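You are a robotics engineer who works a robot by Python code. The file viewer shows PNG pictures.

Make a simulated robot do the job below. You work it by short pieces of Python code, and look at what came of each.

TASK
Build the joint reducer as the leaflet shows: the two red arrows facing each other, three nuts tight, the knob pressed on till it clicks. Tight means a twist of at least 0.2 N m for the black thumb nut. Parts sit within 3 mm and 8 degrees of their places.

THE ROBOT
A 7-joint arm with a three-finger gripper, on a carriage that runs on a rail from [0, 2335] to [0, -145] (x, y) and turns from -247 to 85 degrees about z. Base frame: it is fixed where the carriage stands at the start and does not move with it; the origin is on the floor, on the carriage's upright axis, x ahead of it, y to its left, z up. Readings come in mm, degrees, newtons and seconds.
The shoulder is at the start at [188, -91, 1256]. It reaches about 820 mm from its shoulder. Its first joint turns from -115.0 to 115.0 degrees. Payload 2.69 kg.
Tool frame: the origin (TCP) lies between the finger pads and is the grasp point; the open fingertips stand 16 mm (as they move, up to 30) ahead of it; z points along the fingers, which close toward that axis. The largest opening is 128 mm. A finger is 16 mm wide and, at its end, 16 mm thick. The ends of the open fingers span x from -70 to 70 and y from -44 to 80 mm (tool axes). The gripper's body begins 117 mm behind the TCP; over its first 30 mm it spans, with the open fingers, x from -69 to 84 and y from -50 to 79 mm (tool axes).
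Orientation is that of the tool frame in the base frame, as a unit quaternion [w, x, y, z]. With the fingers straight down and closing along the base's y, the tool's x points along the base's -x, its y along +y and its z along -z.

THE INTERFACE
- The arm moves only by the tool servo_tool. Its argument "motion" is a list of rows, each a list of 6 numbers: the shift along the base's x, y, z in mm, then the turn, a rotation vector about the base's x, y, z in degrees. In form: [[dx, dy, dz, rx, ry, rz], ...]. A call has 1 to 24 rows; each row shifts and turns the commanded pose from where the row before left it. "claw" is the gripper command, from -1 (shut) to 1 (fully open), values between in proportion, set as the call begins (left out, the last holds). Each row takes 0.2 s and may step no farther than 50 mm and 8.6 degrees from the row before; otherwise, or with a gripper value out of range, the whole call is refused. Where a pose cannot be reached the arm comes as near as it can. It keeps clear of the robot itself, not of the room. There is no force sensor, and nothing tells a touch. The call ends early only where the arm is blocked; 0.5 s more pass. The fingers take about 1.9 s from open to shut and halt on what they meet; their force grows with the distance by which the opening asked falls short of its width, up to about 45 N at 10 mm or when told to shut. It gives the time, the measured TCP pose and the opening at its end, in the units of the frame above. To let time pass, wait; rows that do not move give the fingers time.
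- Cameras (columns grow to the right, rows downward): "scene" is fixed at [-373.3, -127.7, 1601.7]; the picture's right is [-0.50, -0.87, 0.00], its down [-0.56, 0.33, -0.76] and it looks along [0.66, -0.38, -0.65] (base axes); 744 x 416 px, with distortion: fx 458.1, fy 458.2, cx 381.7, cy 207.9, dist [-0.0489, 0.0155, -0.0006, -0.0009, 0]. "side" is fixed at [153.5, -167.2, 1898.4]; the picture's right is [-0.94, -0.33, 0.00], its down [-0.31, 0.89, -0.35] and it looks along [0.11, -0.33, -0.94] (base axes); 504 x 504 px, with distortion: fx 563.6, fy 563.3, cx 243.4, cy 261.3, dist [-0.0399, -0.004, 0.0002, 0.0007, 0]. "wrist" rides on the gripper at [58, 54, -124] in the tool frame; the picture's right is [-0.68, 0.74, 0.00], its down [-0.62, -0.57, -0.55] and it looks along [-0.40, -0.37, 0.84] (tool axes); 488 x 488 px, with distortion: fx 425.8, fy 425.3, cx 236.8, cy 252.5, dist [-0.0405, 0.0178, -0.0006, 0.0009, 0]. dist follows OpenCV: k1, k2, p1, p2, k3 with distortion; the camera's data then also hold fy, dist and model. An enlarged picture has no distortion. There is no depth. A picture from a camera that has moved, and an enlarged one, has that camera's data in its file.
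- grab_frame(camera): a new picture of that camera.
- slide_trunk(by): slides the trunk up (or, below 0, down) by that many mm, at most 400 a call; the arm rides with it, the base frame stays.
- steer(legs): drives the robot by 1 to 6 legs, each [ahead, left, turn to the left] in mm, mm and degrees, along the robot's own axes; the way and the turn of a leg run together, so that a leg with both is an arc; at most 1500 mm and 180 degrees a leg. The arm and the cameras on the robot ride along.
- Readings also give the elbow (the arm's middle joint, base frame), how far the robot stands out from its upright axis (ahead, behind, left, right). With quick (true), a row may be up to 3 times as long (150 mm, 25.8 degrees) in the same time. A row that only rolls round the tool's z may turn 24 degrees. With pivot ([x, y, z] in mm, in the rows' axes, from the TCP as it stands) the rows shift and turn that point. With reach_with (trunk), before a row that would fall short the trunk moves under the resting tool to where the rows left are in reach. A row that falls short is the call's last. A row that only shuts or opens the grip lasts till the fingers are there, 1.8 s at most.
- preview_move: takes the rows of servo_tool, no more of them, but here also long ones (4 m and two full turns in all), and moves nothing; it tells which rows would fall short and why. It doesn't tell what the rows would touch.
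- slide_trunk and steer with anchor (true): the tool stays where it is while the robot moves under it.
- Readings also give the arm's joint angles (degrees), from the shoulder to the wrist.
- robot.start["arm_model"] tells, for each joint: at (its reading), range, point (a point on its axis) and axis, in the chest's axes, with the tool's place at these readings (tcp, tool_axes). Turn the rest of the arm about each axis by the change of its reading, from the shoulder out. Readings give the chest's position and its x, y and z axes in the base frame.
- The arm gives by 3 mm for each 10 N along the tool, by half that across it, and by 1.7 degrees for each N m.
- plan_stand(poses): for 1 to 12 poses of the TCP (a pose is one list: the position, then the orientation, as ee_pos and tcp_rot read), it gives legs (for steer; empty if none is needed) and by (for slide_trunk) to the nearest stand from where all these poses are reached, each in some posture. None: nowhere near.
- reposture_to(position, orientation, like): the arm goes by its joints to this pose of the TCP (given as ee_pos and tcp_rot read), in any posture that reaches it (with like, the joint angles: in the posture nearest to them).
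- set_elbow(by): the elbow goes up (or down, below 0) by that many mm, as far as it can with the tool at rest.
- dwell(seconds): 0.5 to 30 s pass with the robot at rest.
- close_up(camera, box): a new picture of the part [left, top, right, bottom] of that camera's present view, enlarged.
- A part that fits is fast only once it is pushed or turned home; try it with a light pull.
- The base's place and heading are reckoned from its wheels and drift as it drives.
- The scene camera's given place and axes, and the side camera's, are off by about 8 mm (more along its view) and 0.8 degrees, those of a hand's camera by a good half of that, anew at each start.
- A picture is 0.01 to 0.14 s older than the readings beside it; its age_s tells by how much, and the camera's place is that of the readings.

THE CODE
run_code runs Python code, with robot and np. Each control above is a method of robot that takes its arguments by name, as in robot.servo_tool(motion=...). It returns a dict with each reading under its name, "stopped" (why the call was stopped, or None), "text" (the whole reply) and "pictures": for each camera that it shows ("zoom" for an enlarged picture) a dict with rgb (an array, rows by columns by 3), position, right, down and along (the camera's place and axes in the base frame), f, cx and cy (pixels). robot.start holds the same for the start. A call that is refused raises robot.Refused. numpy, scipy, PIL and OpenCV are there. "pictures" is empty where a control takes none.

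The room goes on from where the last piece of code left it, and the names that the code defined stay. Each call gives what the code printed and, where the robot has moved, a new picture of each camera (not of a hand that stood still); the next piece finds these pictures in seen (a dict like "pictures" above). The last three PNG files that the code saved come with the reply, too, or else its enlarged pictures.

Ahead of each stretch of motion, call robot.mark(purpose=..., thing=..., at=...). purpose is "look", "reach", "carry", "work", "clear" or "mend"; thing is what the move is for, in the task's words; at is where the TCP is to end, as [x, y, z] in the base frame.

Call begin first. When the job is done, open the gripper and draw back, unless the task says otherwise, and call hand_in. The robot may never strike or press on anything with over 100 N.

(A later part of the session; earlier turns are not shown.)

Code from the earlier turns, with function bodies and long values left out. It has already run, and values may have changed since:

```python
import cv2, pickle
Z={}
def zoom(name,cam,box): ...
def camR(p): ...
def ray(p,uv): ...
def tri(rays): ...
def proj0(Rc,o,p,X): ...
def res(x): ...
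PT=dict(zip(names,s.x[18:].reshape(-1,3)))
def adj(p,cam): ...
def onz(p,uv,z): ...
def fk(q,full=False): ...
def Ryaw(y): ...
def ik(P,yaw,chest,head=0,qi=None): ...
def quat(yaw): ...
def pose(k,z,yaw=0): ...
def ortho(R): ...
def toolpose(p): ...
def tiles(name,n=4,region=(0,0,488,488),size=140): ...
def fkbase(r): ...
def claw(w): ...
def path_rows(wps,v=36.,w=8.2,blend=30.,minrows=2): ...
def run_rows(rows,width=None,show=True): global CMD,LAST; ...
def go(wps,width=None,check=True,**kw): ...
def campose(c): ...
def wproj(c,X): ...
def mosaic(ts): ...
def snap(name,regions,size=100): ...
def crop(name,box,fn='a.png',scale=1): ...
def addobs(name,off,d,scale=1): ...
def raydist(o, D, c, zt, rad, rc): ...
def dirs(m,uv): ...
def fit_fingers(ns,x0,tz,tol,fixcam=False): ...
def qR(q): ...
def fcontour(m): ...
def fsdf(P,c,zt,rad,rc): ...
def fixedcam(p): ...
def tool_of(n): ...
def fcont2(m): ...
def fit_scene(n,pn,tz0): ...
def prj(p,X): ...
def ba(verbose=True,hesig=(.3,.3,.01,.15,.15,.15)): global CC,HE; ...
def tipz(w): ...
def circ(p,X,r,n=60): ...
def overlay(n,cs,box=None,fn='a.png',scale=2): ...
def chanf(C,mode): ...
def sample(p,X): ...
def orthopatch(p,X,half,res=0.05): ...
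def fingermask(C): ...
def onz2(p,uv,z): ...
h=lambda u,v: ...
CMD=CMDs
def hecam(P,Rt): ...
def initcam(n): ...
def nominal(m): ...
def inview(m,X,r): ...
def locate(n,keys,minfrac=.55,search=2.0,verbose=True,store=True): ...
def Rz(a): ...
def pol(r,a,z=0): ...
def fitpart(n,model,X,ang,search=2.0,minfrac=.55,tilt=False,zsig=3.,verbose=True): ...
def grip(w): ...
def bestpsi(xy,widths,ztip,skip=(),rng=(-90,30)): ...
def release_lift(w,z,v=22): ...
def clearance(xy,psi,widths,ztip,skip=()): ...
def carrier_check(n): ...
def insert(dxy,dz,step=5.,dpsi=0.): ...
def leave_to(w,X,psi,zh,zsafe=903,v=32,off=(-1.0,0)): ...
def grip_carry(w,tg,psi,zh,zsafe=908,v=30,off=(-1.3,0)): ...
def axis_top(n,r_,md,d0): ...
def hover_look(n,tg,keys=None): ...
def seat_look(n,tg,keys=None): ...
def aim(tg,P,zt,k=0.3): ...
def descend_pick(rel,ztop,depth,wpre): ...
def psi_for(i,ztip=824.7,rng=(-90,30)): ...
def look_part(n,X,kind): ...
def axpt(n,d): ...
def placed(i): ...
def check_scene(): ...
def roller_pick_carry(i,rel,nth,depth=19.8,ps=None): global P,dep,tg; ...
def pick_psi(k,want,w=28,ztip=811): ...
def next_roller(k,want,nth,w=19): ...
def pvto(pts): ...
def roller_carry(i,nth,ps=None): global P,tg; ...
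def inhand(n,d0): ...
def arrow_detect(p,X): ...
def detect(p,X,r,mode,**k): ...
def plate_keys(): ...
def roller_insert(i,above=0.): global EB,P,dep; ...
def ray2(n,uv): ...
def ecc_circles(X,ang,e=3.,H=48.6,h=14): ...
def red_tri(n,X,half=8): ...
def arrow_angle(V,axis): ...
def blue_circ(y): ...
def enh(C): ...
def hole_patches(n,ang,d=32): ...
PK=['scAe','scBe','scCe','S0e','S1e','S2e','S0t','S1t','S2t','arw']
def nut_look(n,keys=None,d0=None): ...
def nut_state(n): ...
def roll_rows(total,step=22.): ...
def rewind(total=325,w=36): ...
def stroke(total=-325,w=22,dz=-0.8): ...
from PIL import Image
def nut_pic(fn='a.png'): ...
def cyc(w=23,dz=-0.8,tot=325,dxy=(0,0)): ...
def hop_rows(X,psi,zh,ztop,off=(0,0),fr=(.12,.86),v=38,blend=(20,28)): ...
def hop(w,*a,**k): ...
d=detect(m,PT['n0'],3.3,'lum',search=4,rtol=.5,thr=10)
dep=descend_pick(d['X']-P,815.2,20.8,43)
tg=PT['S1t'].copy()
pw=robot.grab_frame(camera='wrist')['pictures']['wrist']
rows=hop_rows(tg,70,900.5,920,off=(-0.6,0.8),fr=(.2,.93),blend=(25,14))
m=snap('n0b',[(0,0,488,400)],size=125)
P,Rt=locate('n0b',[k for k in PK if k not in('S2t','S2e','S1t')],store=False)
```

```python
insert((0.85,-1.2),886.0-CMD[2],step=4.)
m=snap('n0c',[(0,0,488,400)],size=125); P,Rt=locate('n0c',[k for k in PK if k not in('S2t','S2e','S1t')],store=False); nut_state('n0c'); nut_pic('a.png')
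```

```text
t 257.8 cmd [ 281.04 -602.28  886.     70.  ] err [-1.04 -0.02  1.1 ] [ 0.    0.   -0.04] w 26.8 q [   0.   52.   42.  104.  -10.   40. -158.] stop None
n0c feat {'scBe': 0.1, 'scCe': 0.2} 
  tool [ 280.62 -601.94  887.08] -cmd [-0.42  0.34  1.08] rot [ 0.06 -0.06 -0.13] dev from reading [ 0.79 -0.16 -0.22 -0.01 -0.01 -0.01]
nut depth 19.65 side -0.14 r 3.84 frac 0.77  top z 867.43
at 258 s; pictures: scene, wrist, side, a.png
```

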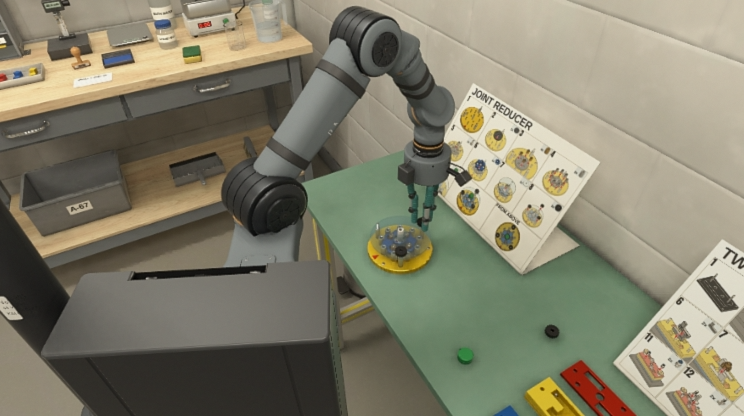

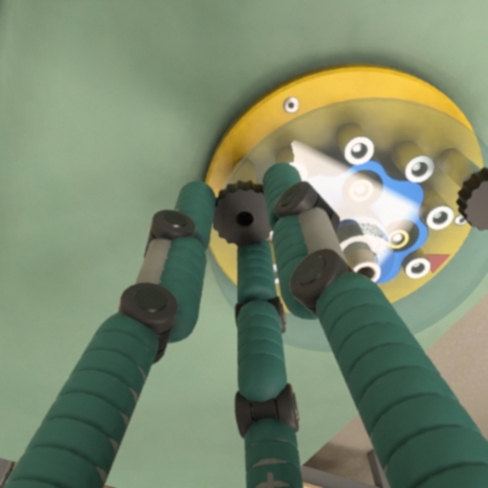

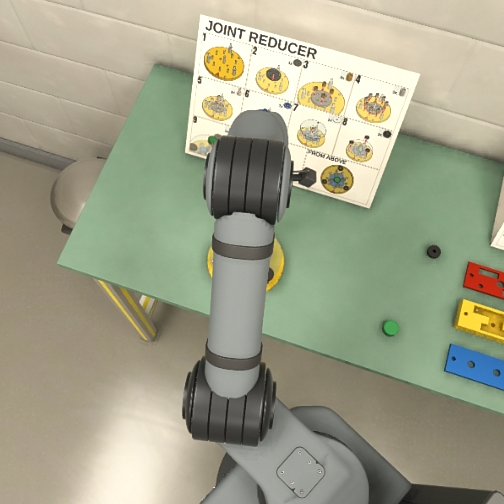

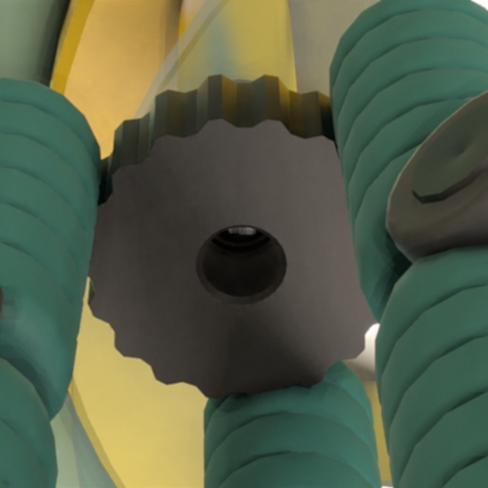

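```python
robot.mark(purpose='work',thing='black thumb nut',at=[280.8,-601.9,882.0])
KN=[k for k in PK if k not in('S2t','S2e','S1t','S1e')]
def nlook(n,fn='a.png'):
    m=snap(n,[(0,0,488,400)],size=125); P,Rt=locate(n,KN,store=False); nut_state(n); nut_pic(fn); return P,Rt
rows=roll_rows(-322); print(robot.preview_move(motion=rows)['text'])
run_rows(rows); nlook('n0d','a.png');
```

```text
every row is in reach
t 261.4 cmd [ 281.04 -602.28  886.   -252.  ] err [0.16 0.78 0.1 ] [-0.07 -0.09 -0.18] w 26.8 q [-26.  82.  51.  81. -15.  55. 157.] stop None
n0d feat {'scBe': 1.0, 'S0t': 1.1} 
  tool [ 280.68 -601.92  886.52] -cmd [-0.36  0.36  0.52] rot [-0.11  0.03 -0.12] dev from reading [-0.08 -0.2   0.06 -0.   -0.05  0.15]
nut depth 19.69 side -0.15 r 3.81 frac 0.88  top z 866.84
at 261 s; pictures: scene, wrist, side, a.png
```

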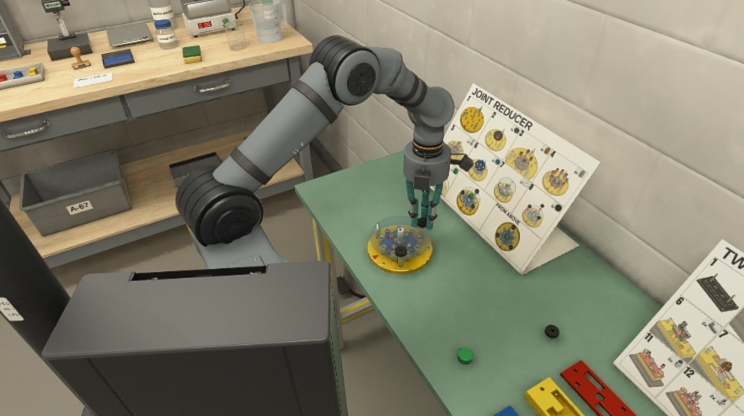

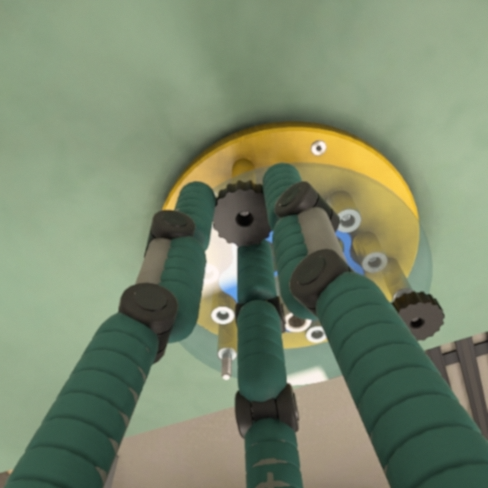

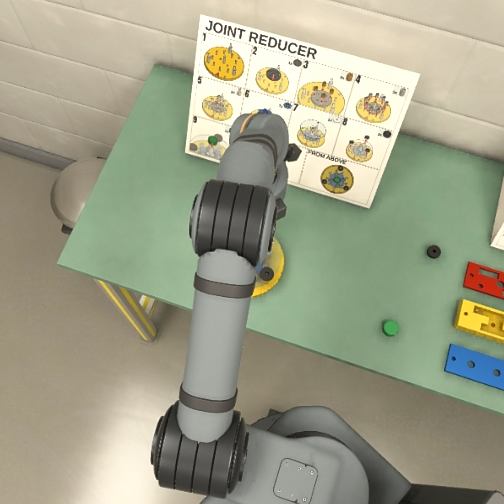

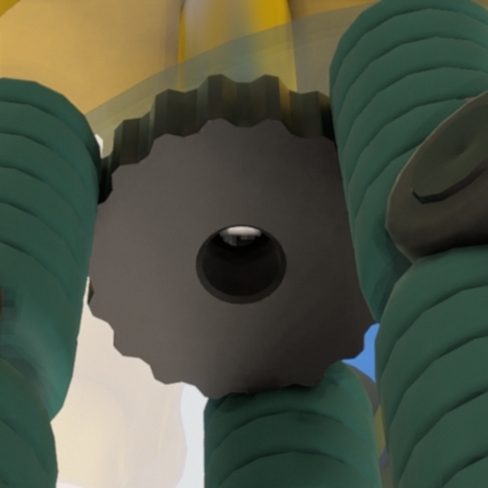

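```python
cyc(w=22,tot=322); nlook('n0e','a.png')
cyc(w=22,tot=322); nlook('n0f','a.png')
cyc(w=22,tot=322); nlook('n0g','a.png');
```

```text
t 265.5 cmd [ 281.04 -602.28  886.     70.  ] err [-0.54  1.18 -0.9 ] [ 0.23 -0.12  0.21] w 35.5 q [  -0.   53.   42.  104.  -10.   40. -158.] stop None
t 270.0 cmd [ 281.04 -602.28  885.2  -252.  ] err [ 0.06  0.58 -0.8 ] [ 0.09 -0.07 -0.18] w 27.3 q [-25.  81.  51.  82. -15.  56. 156.] stop None
n0e feat {'scBe': 1.0, 'S0t': 1.0} 
  tool [ 280.74 -601.94  884.57] -cmd [-0.31  0.34 -0.63] rot [ 0.11  0.02 -0.06] dev from reading [ 0.11 -0.58  0.07 -0.01 -0.05  0.13]
nut depth 18.67 side -0.16 r 3.84 frac 0.92  top z 865.91
t 274.3 cmd [ 281.04 -602.28  885.2    70.  ] err [-0.94 -0.32 -2.  ] [0.09 0.07 0.05] w 36.1 q [   0.   52.   42.  104.  -10.   40. -158.] stop None
t 278.7 cmd [ 281.04 -602.28  884.4  -252.  ] err [-1.04 -0.52 -0.9 ] [ 0.16  0.03 -0.27] w 27.0 q [-25.  81.  51.  81. -15.  56. 156.] stop None
n0f feat {'scBe': 0.4, 'S0t': 0.4} 
  tool [ 280.59 -602.04  883.55] -cmd [-0.46  0.24 -0.85] rot [ 0.19 -0.01 -0.04] dev from reading [-0.13 -0.19  0.03 -0.   -0.02  0.04]
nut depth 18.41 side -0.26 r 3.85 frac 0.96  top z 865.15
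t 283.4 cmd [ 281.04 -602.28  884.4    70.  ] err [-1.84 -0.32 -1.  ] [ 0.23 -0.12 -0.04] w 35.6 q [   0.   52.   42.  103.  -10.   41. -158.] stop None
t 287.8 cmd [ 281.04 -602.28  883.6  -252.  ] err [-1.94  0.08 -1.4 ] [ 0.09 -0.07 -0.27] w 26.3 q [-26.  82.  52.  81. -14.  55. 156.] stop None
n0g feat {'scBe': 0.9, 'S0t': 0.7} 
  tool [ 280.64 -602.07  883.07] -cmd [-0.41  0.21 -0.53] rot [ 0.14 -0.04 -0.13] dev from reading [ 0.84 -0.63  0.13 -0.   -0.05  0.08]
nut depth 18.89 side -0.22 r 3.83 frac 0.94  top z 864.19
at 288 s; pictures: scene, wrist, side, a.png
```

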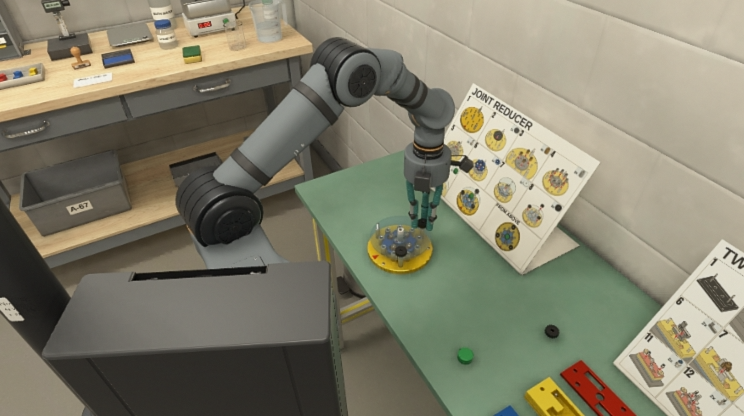

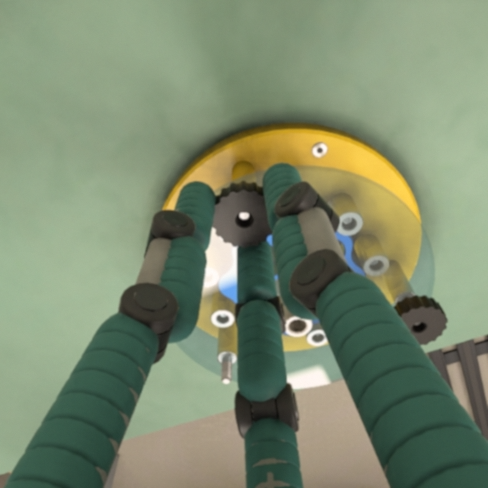

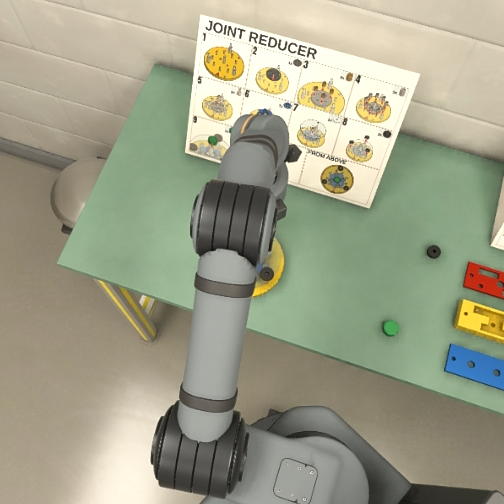

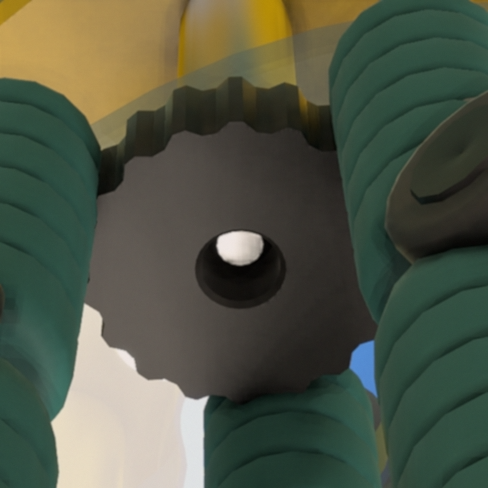

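```python
run_rows([[0.]*6]+roll_rows(322),width=36)
run_rows([[0.]*6,[0,0,-0.8,0,0,0]]+roll_rows(-275),width=23)
nlook('n0h','a.png');
```

```text
t 291.9 cmd [ 281.04 -602.28  883.6    70.  ] err [-0.64 -1.12 -1.4 ] [ 0.07 -0.09  0.05] w 35.9 q [  -2.   54.   42.  103.  -10.   40. -158.] stop None
t 295.9 cmd [ 281.04 -602.28  882.8  -205.  ] err [-0.14 -0.52 -0.9 ] [ 0.2  -0.16  0.51] w 27.3 q [-24.  80.  52.  82. -14.  54. 109.] stop None
n0h feat {'scAe': 0.3, 'scCe': 0.6, 'S0t': 0.2} 
  tool [ 280.5  -602.06  882.27] -cmd [-0.55  0.22 -0.53] rot [ 0.19 -0.14  0.52] dev from reading [-0.13  0.14  0.8   0.02  0.01  0.03]
nut depth 18.87 side -0.18 r 3.85 frac 0.77  top z 863.41
at 296 s; pictures: scene, wrist, side, a.png
```

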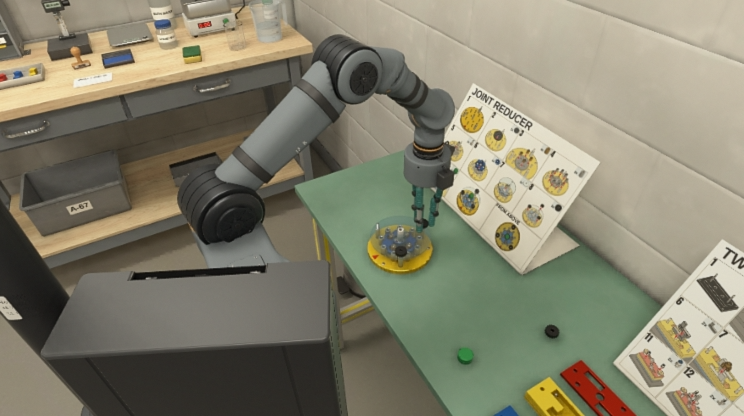

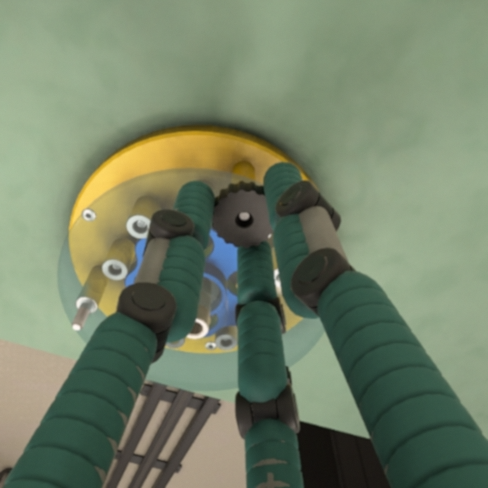

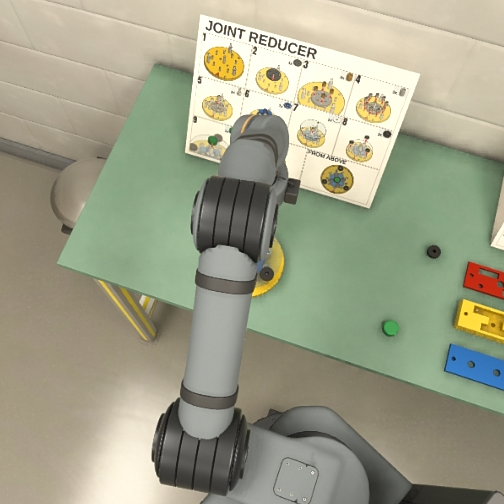

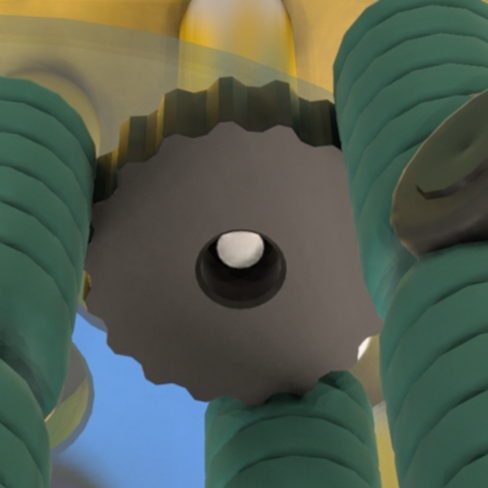

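```python
run_rows([[0.]*6,[0,0,0,0,0,-4.],[0,0,0,0,0,-4.]],width=16)
nlook('n0i','a.png');
```

```text
t 297.0 cmd [ 281.04 -602.28  882.8  -213.  ] err [ 0.06 -0.72 -0.9 ] [0.28 0.15 0.37] w 27.3 q [-24.  80.  52.  82. -15.  55. 117.] stop None
n0i feat {'scAe': 0.1} 
  tool [ 280.87 -601.67  881.94] -cmd [-0.18  0.61 -0.86] rot [0.33 0.13 0.56] dev from reading [-0.2  -0.02 -0.06 -0.    0.    0.  ]
nut depth 18.61 side -0.02 r 3.82 frac 0.85  top z 863.33
at 297 s; pictures: scene, wrist, side, a.png
```

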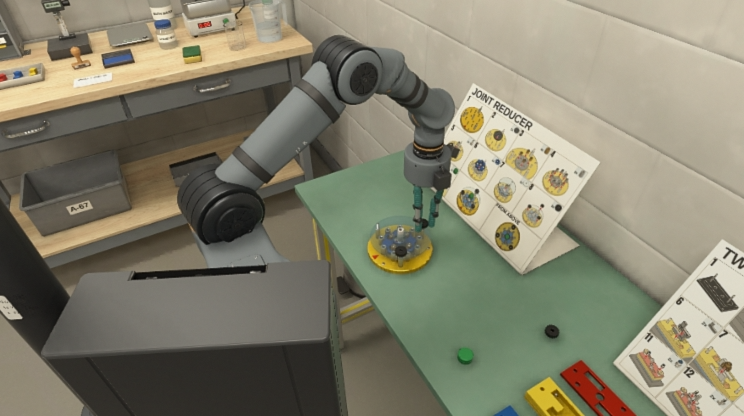

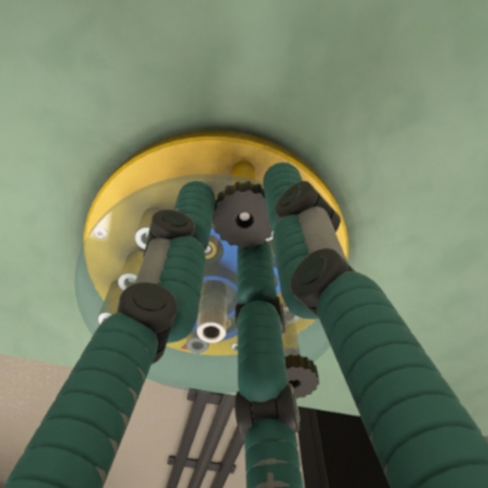

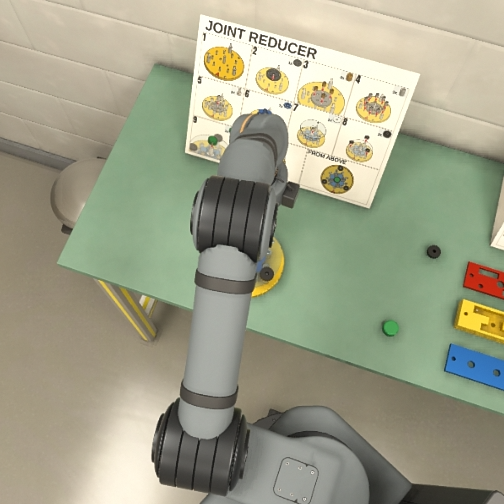

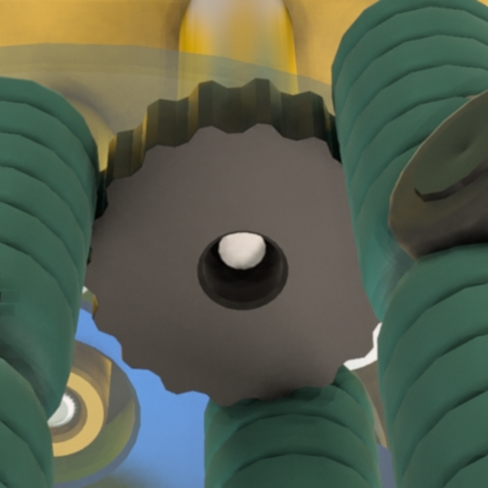

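```python
run_rows([[0,0,0,0,0,-3.5],[0,0,0,0,0,-3.5]])
nlook('n0j','a.png');
```

```text
t 297.6 cmd [ 281.04 -602.28  882.8  -220.  ] err [ 0.06 -0.62 -1.  ] [-0.07  0.15  0.12] w 26.2 q [-25.  81.  52.  82. -15.  54. 125.] stop None
n0j feat {'scAe': 0.1} 
  tool [ 280.77 -601.97  882.34] -cmd [-0.28  0.31 -0.46] rot [-0.12  0.15  0.19] dev from reading [ 0.04  0.22  0.16  0.01 -0.    0.  ]
nut depth 18.47 side -0.06 r 3.83 frac 0.88  top z 863.87
at 298 s; pictures: scene, wrist, side, a.png
```

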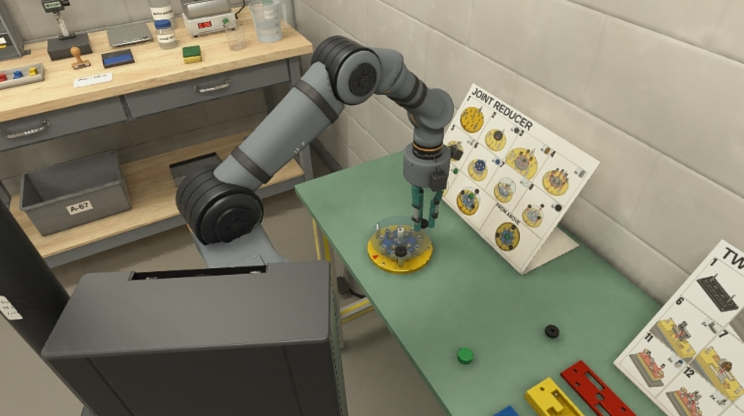

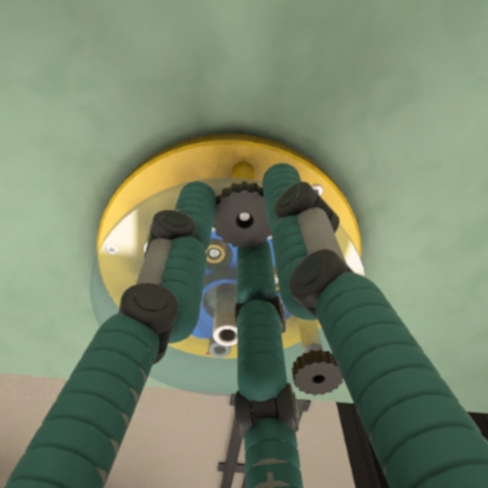

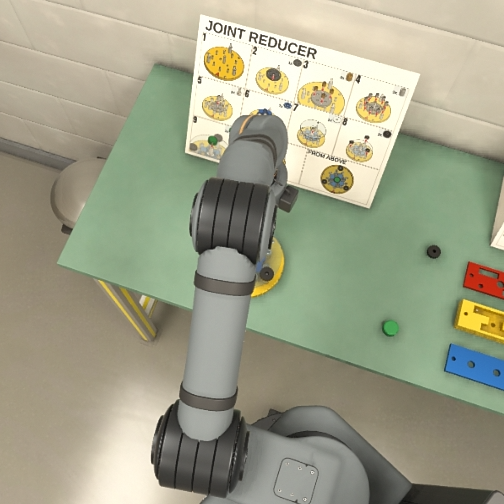

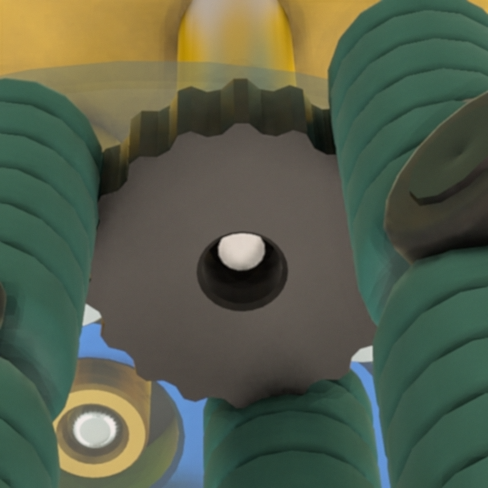

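```python
run_rows([[0,0,0,0,0,-4.]])
nlook('n0k','a.png');
```

```text
t 298.1 cmd [ 281.04 -602.28  882.8  -224.  ] err [ 0.06 -0.72 -1.  ] [0.3  0.13 0.67] w 26.2 q [-25.  81.  52.  81. -15.  55. 128.] stop None
n0k feat {'scAe': 0.6, 'scBe': 0.3} 
  tool [ 280.78 -602.13  881.93] -cmd [-0.26  0.15 -0.87] rot [0.26 0.22 0.68] dev from reading [ 0.42  0.17  0.7   0.02 -0.03  0.02]
nut depth 18.33 side -0.11 r 3.82 frac 0.83  top z 863.61
at 298 s; pictures: scene, wrist, side, a.png
```

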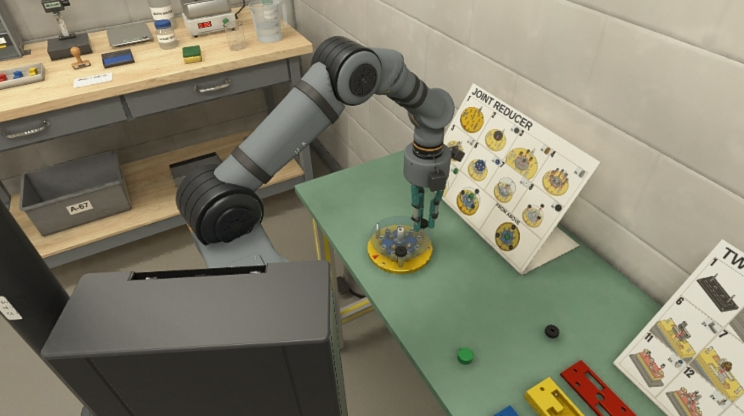

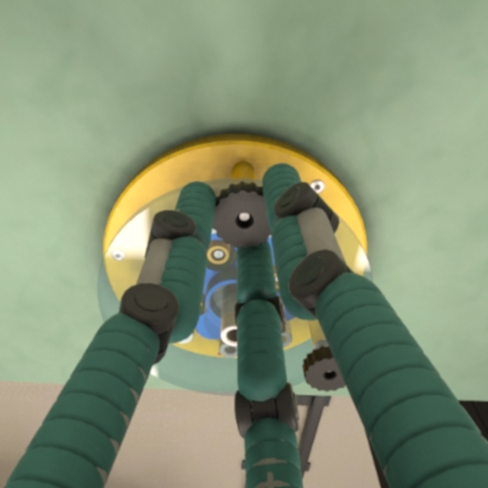

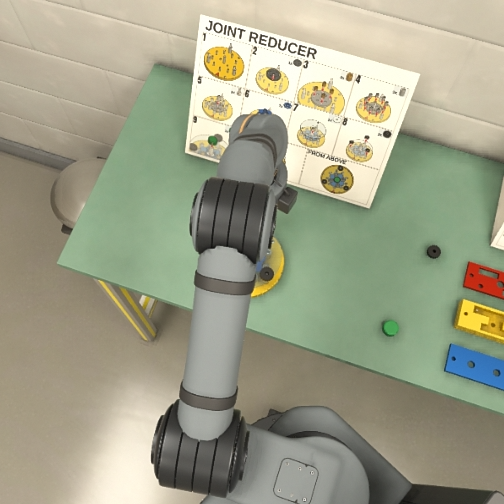

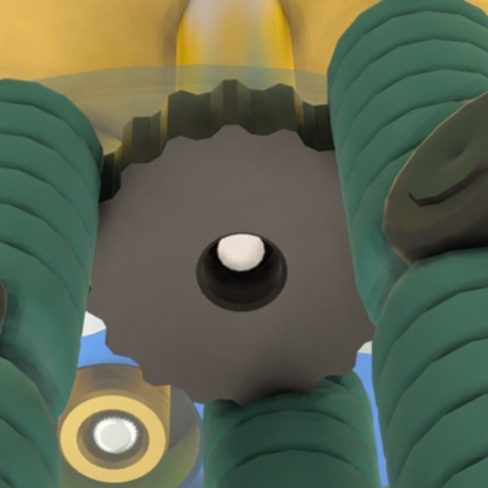

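```python
def tooth_phase(n,show=False):
    m=Z[n]; P,Rt=tool_of(n)
    best=None
    for md in ('any','lum'):
        d=detect(m,axpt(n,18.),3.9,md,search=2.2,rtol=.1,thr=8)
        if d and (best is None or d['frac']>best['frac']): best=d
    uv=prj(m,best['X']); ds=np.arange(12,26,.02); Q=prj(m,P+ds[:,None]*Rt[:,2]); j=np.argmin(abs(Q[:,1]-uv[1]))
    d=detect(m,axpt(n,ds[j]),3.85,md,search=1.,rtol=.1,thr=8) or best; X=d['X']
    ca=np.degrees(np.arctan2(*(m['o']-X)[[1,0]]))
    an=np.radians(ca+np.arange(-30,30,.25)); rr=np.arange(11.5,15.5,.04)
    pts=np.stack([X[0]+rr[:,None]*np.cos(an),X[1]+rr[:,None]*np.sin(an),X[2]+0*rr[:,None]*an],-1)
    I=sample(m,pts).astype(float); g=I[...,2]; g=cv2.GaussianBlur(g,(0,0),1.5); gr=np.diff(g,axis=0); re=rr[np.argmin(gr,0)]
    re=re-np.polyval(np.polyfit(an-an.mean(),re,1),an-an.mean())
    c=(re*np.exp(1j*18*an)).mean(); return (np.degrees(np.angle(c))/18)%20,abs(c)*2,rr[np.argmin(gr,0)].mean(),I
ims=[]
for n in ['n1h','n1i','n1j','n1k','n0g','n0h','n0i','n0j','n0k']:
    ph,a,r_,I=tooth_phase(n); print(n,'cmd psi',Z[n]['cmd'][3],'tooth phase %.2f amp %.2f r %.2f'%(ph,a,r_)); ims.append(np.clip(I*2,0,255).astype(np.uint8))
Image.fromarray(np.vstack([np.hstack(ims[i:i+3]) for i in (0,3,6)])).save('a.png')
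```

```text
n1h cmd psi -257.0 tooth phase 5.92 amp 0.47 r 13.28
n1i cmd psi -257.0 tooth phase 18.93 amp 0.49 r 13.29
n1j cmd psi -257.0 tooth phase 13.35 amp 0.50 r 13.30
n1k cmd psi -263.0 tooth phase 13.46 amp 0.47 r 13.30
n0g cmd psi -252.00000000000003 tooth phase 6.89 amp 0.50 r 13.32
n0h cmd psi -205.00000000000014 tooth phase 18.06 amp 0.48 r 13.34
n0i cmd psi -213.00000000000014 tooth phase 17.88 amp 0.50 r 13.30
n0j cmd psi -220.00000000000014 tooth phase 17.99 amp 0.49 r 13.29
n0k cmd psi -224.00000000000014 tooth phase 17.85 amp 0.49 r 13.29
at 298 s; pictures: a.png
```

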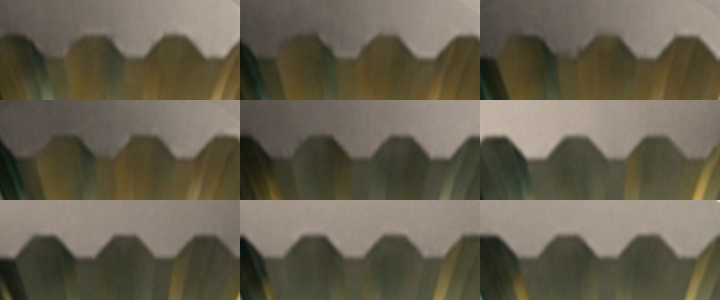

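```python
rows=hop_rows(PT['n2'],-70,858,918,off=(-1,-0.5),v=40); print(len(rows)); print((CMD+np.cumsum(np.array(rows)[:,[0,1,2,5]],0)).round(1))
print(robot.preview_move(motion=rows[:24])['text'])
p=zoom('c_n2','side',[390,180,504,320]); Image.fromarray(p['rgb']).save('a.png')
p=zoom('c_n2s','scene',[500,220,744,416]); Image.fromarray(p['rgb']).save('b.png')
```

```text
22
[[ 281.  -602.3  882.8 -224. ]
 [ 281.  -602.3  886.7 -222. ]
 [ 281.  -602.3  898.4 -215.8]
 [ 280.2 -602.5  913.5 -207.6]
 [ 261.7 -606.6  918.  -199.4]
 [ 235.8 -612.5  918.  -191.2]
 [ 209.8 -618.3  918.  -183. ]
 [ 183.9 -624.2  918.  -174.9]
 [ 158.  -630.   918.  -166.7]
 [ 132.  -635.9  918.  -158.5]
 [ 106.1 -641.7  918.  -150.3]
 [  80.1 -647.6  918.  -142.1]
 [  54.2 -653.4  918.  -133.9]
 [  28.2 -659.3  918.  -125.7]
 [   2.3 -665.1  918.  -117.5]
 [ -23.7 -671.   918.  -109.3]
 [ -49.6 -676.9  918.  -101.1]
 [ -72.8 -682.1  915.5  -92.9]
 [ -79.9 -683.7  899.   -84.7]
 [ -79.9 -683.7  876.2  -76.6]
 [ -79.9 -683.7  862.6  -71.6]
 [ -79.9 -683.7  858.   -70. ]]
every row is in reach
at 298 s; pictures: scene, wrist, side, a.png, b.png
```

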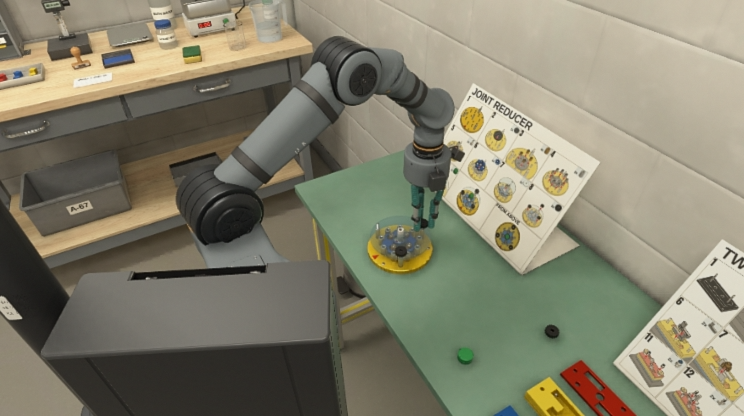

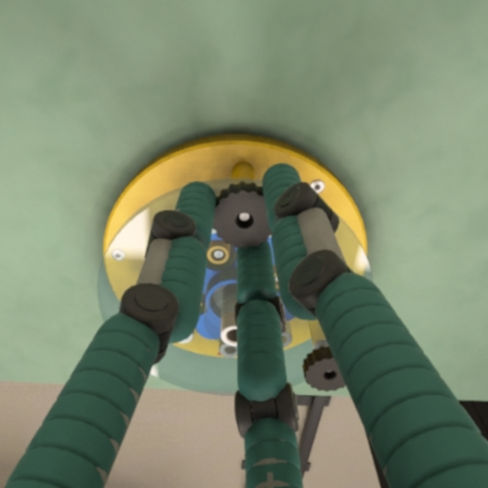

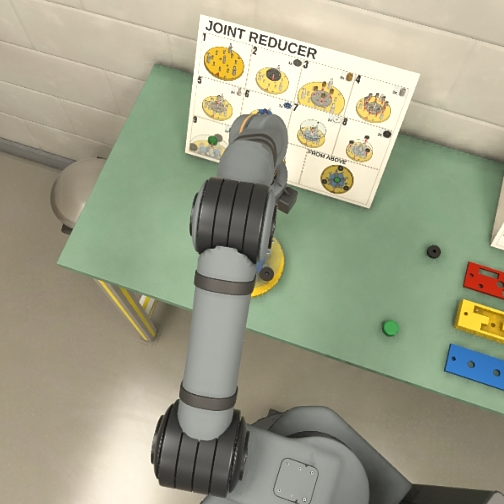

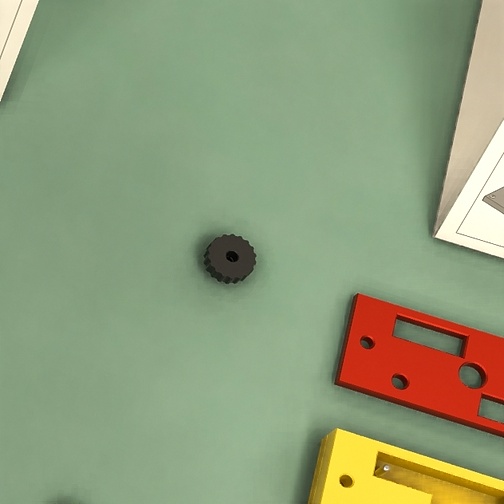

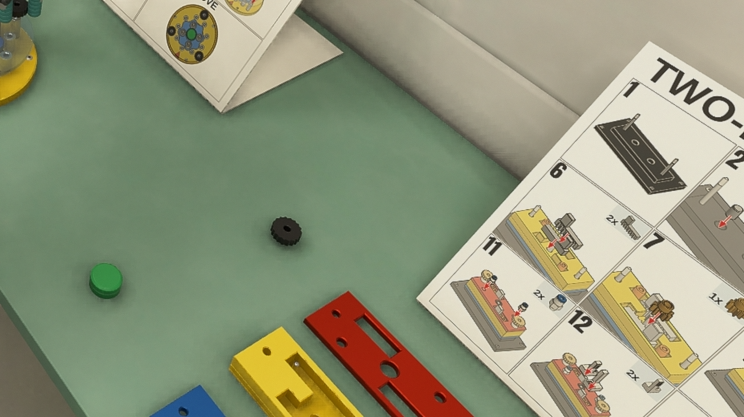

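```python
robot.mark(purpose='reach',thing='black thumb nut',at=[-78.9,-683.2,836.0])
run_rows(rows,width=43)
m=snap('n2a',[(160,100,330,270)],size=100); P,Rt=initcam('n2a'); d=detect(m,PT['n2'],3.3,'lum',search=4,rtol=.5,thr=10)
print(P,d['X'],d['r'],d['frac'],d['X']-P)
check_scene()
```

```text
t 303.3 cmd [ -79.92 -683.69  858.    -70.  ] err [-0.38 -0.21 -1.  ] [ 0.35 -0.1  -0.05] w 42.9 q [ 28.  67.  56.  77. -15.  55. -65.] stop None
[ -80.44 -683.85  856.62] [ -79.51 -683.03  815.1 ] 3.321513780025167 1.0 [  0.93   0.81 -41.52]
at 303 s; pictures: scene, wrist, side, b.png
```

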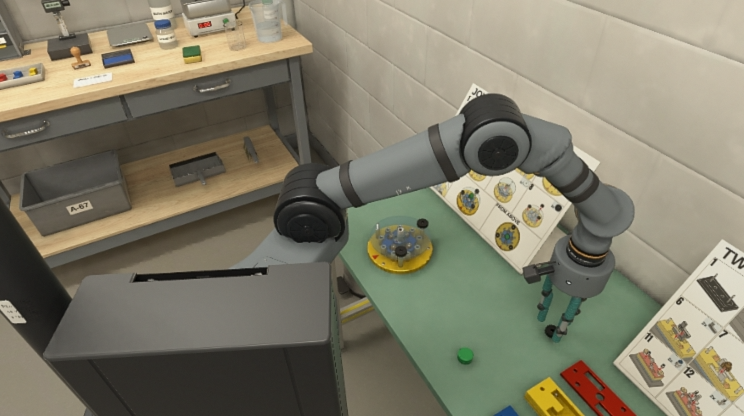

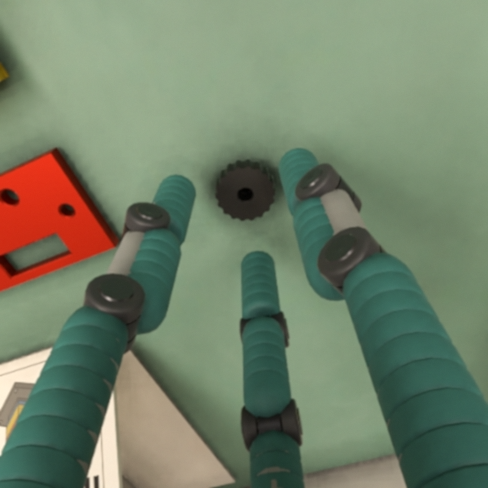

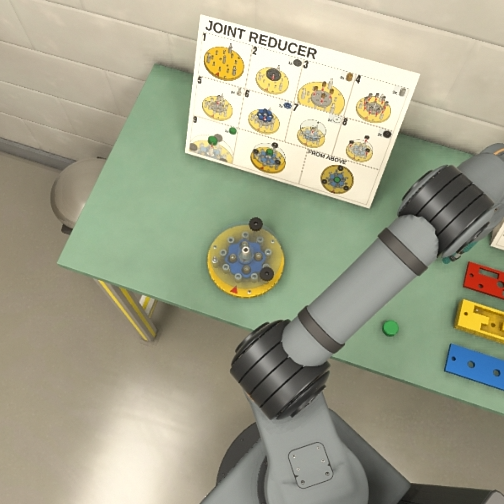

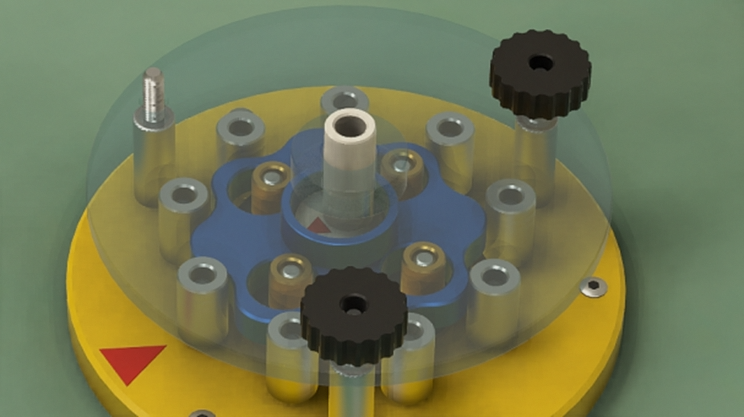

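```python
dep=descend_pick(d['X']-P,815.2,20.8,43)
assert 17.5<dep<22.5
STUD='S0'; tg=PT['S0t'].copy(); print(tg)
rows=hop_rows(tg,86,900.5,920,off=(0.0,0.0),fr=(.2,.93),blend=(25,14),v=40); print(len(rows))
pv=robot.preview_move(motion=rows[:24])['text']; print(pv); assert 'every row is in reach' in pv
robot.mark(purpose='carry',thing='black thumb nut',at=[334.4,-508.8,887.0])
run_rows(rows,width=22)
KN=['scAe','scBe','scCe','arw']
m=snap('n2b',[(0,0,488,400)],size=125); P,Rt=locate('n2b',KN+['S0e'],store=False); nut_state('n2b'); nut_pic('a.png')
print(tg[:2]-(P+Rt[:,2]*(dep+15))[:2])
```

```text
t 304.9 cmd [ -79.18 -683.04  836.16  -70.  ] err [-1.32 -0.26 -1.96] [ 0.32  0.06 -0.05] w 42.9 q [ 28.  67.  59.  76. -14.  52. -64.] stop None
top ahead of TCP by 19.3
[ 334.39 -508.82  859.2 ]
22
every row is in reach
t 310.3 cmd [ 334.39 -508.82  900.5    86.  ] err [-0.39  0.52 -2.1 ] [-0.01 -0.16 -0.3 ] w 26.8 q [ -11.   53.   32.  119.   -8.   34. -162.] stop None
n2b feat {'scAe': 0.1, 'scCe': 1.0, 'arw': 3.2, 'S0e': 1.2} 
  tool [ 334.28 -507.92  898.44] -cmd [-0.11  0.9  -2.06] rot [ 0.04 -0.08 -0.14] dev from reading [ 0.46  0.58  0.27 -0.03 -0.01  0.02]
nut depth 20.00 side -0.18 r 3.85 frac 1.00  top z 878.44
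[ 0.07 -0.93]
at 310 s; pictures: scene, wrist, side, a.png
```

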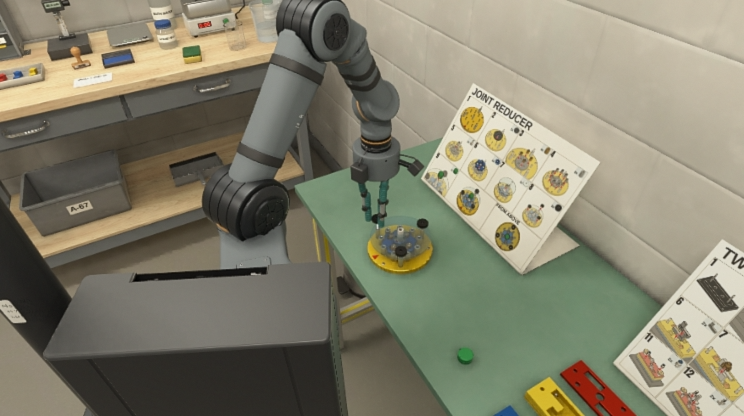

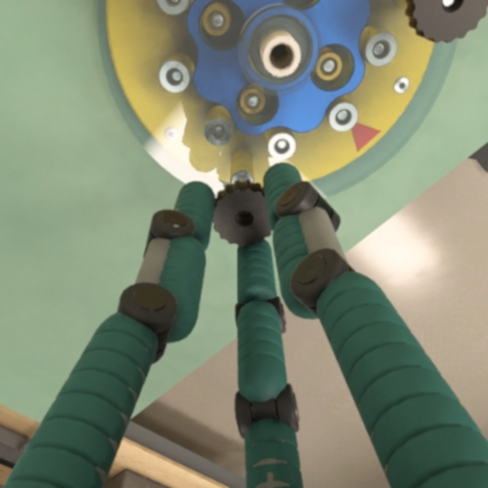

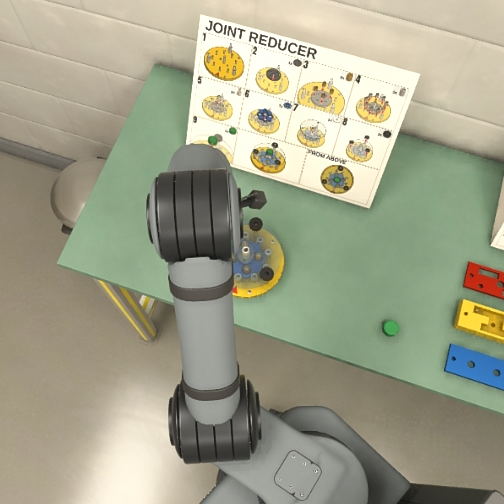

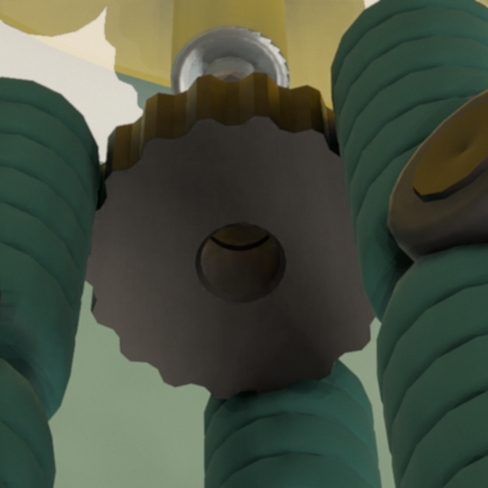

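```python
insert((0.07,-0.85),887.3-CMD[2],step=4.)
KN=['scAe','scBe','scCe']
nlook('n2c');
```

```text
t 311.5 cmd [ 334.46 -509.67  887.3    86.  ] err [-1.86  1.57  0.7 ] [ 0.16 -0.01 -0.46] w 26.8 q [ -11.   53.   34.  118.   -8.   32. -161.] stop None
n2c feat {'scCe': 0.2} 
  tool [ 334.2  -508.61  887.11] -cmd [-0.26  1.06 -0.19] rot [ 0.05 -0.02 -0.31] dev from reading [ 0.88 -0.88 -0.37 -0.01 -0.02  0.01]
nut depth 20.02 side -0.16 r 3.84 frac 0.85  top z 867.09
at 312 s; pictures: scene, wrist, side, a.png
```

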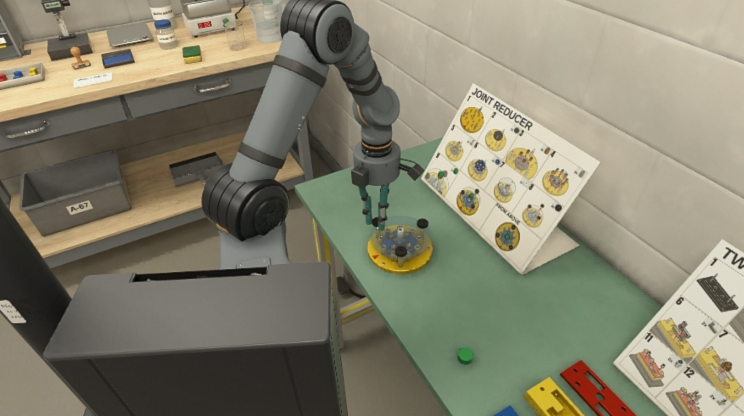

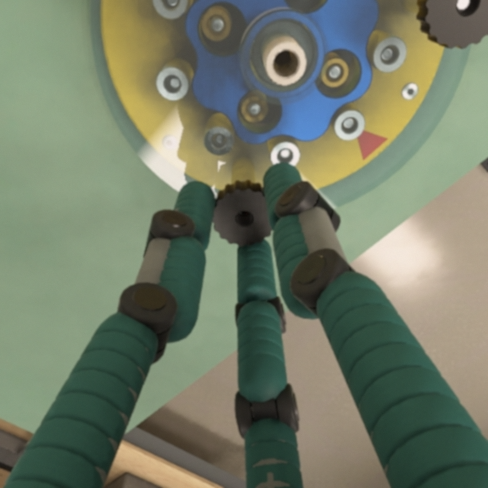

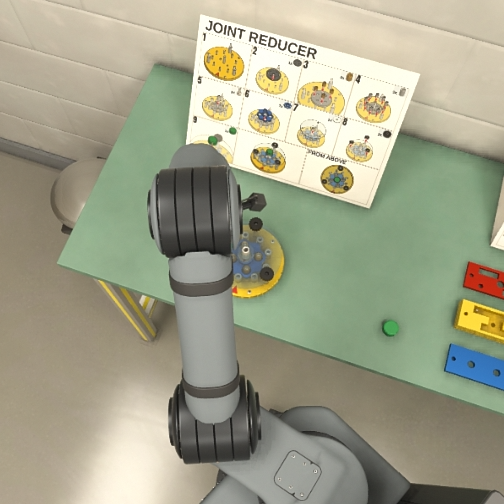

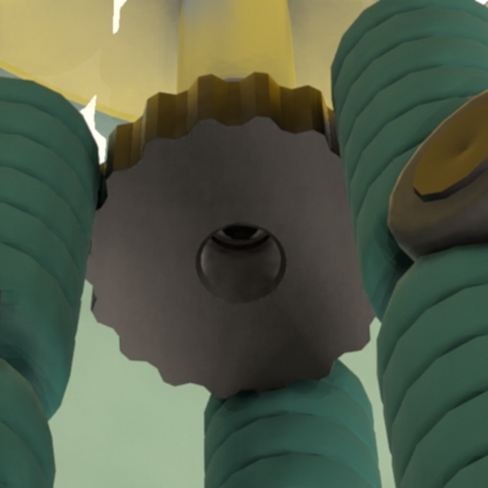

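```python
robot.mark(purpose='work',thing='black thumb nut',at=[334.4,-508.8,882.0])
rows=roll_rows(-325); pv=robot.preview_move(motion=rows)['text']; print(pv); assert 'every row is in reach' in pv
run_rows(rows); nlook('n2d','a.png');
```

```text
every row is in reach
t 315.2 cmd [ 334.46 -509.67  887.3  -239.  ] err [-1.06  1.87 -1.2 ] [ 0.16  0.04 -0.23] w 26.8 q [-36.  83.  42.  99. -12.  45. 156.] stop None
n2d feat {'scAe': 0.4, 'scCe': 0.4} 
  tool [ 334.21 -509.02  886.47] -cmd [-0.25  0.65 -0.83] rot [ 0.17 -0.08 -0.2 ] dev from reading [ 0.32 -0.85  0.03 -0.02 -0.01  0.04]
nut depth 19.90 side -0.21 r 3.83 frac 0.88  top z 866.56
at 315 s; pictures: scene, wrist, side, a.png
```

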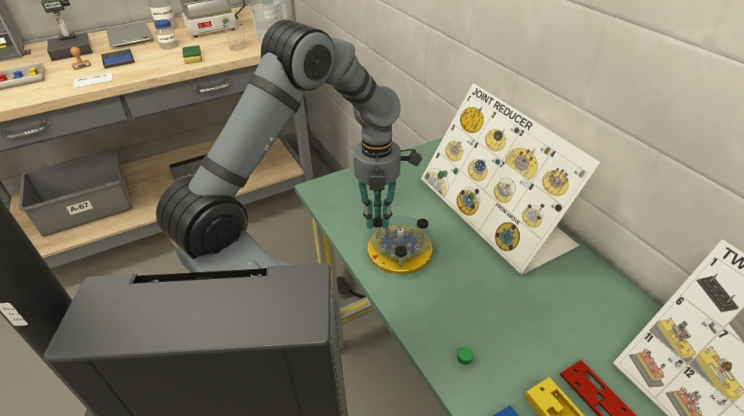

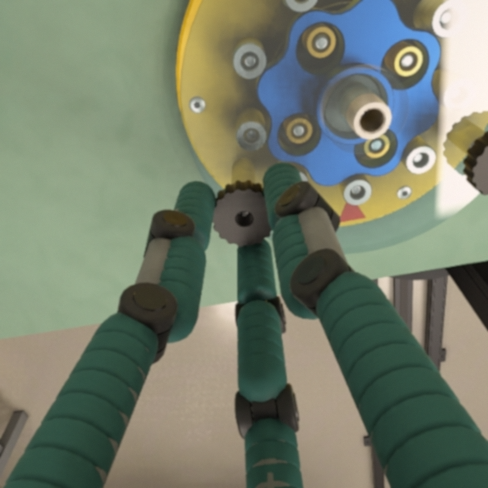

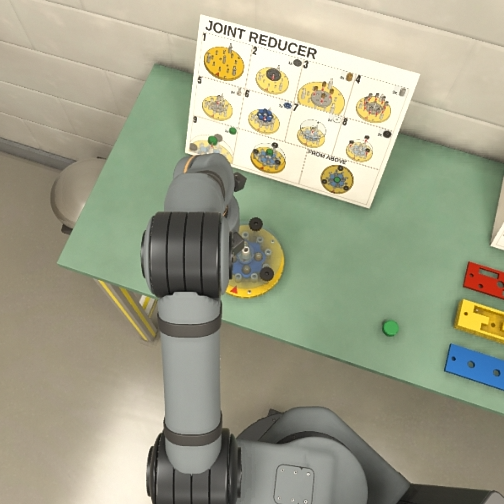

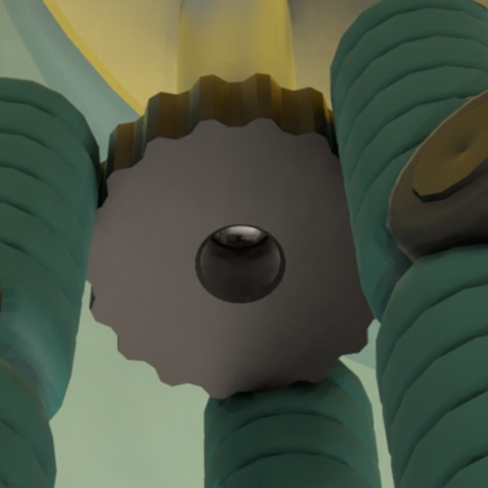

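```python
cyc(w=22,tot=325); nlook('n2e','a.png')
cyc(w=22,tot=325); nlook('n2f','a.png')
cyc(w=22,tot=325); nlook('n2g','a.png');
```

```text
t 319.4 cmd [ 334.46 -509.67  887.3    86.  ] err [ 0.54 -0.03 -0.4 ] [ 0.16 -0.01  0.03] w 36.0 q [ -12.   55.   35.  117.   -8.   32. -162.] stop None
t 323.8 cmd [ 334.46 -509.67  886.5  -239.  ] err [-0.96  0.97 -1.7 ] [ 0.16  0.04 -0.23] w 27.0 q [-37.  84.  44.  98. -12.  46. 156.] stop None
n2e feat {'scAe': 0.7, 'scCe': 0.7} 
  tool [ 334.25 -509.06  885.7 ] -cmd [-0.21  0.61 -0.8 ] rot [ 0.19  0.03 -0.16] dev from reading [ 0.64 -0.72  0.62 -0.01 -0.01  0.07]
nut depth 20.00 side -0.17 r 3.81 frac 0.96  top z 865.70
t 327.8 cmd [ 334.46 -509.67  886.5    86.  ] err [-0.46 -0.03 -1.3 ] [0.25 0.07 0.03] w 36.0 q [ -10.   52.   34.  118.   -8.   32. -161.] stop None
t 332.2 cmd [ 334.46 -509.67  885.7  -239.  ] err [-1.46  0.17 -2.3 ] [ 0.16  0.04 -0.18] w 26.6 q [-37.  83.  43.  98. -12.  46. 156.] stop None
n2f feat {'scAe': 0.6, 'scCe': 0.5} 
  tool [ 334.28 -509.02  884.33] -cmd [-0.18  0.65 -1.37] rot [ 0.16  0.01 -0.17] dev from reading [ 0.35  0.07  0.62 -0.   -0.01  0.05]
nut depth 19.42 side -0.14 r 3.82 frac 0.90  top z 864.90
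t 336.3 cmd [ 334.46 -509.67  885.7    86.  ] err [ 0.34 -0.03  0.  ] [0.08 0.08 0.19] w 35.7 q [ -13.   56.   36.  117.   -8.   32. -162.] stop None
t 340.7 cmd [ 334.46 -509.67  884.9  -239.  ] err [-1.36  0.97 -1.3 ] [ 0.14 -0.21 -0.23] w 27.2 q [-38.  84.  44.  97. -12.  45. 156.] stop None
n2g feat {'scAe': 0.4, 'scCe': 0.5} 
  tool [ 334.36 -509.13  883.78] -cmd [-0.1   0.55 -1.12] rot [ 0.24 -0.01 -0.06] dev from reading [ 0.43 -0.64  0.01 -0.02 -0.02  0.05]
nut depth 19.86 side -0.13 r 3.80 frac 0.92  top z 863.92
at 341 s; pictures: scene, wrist, side, a.png
```

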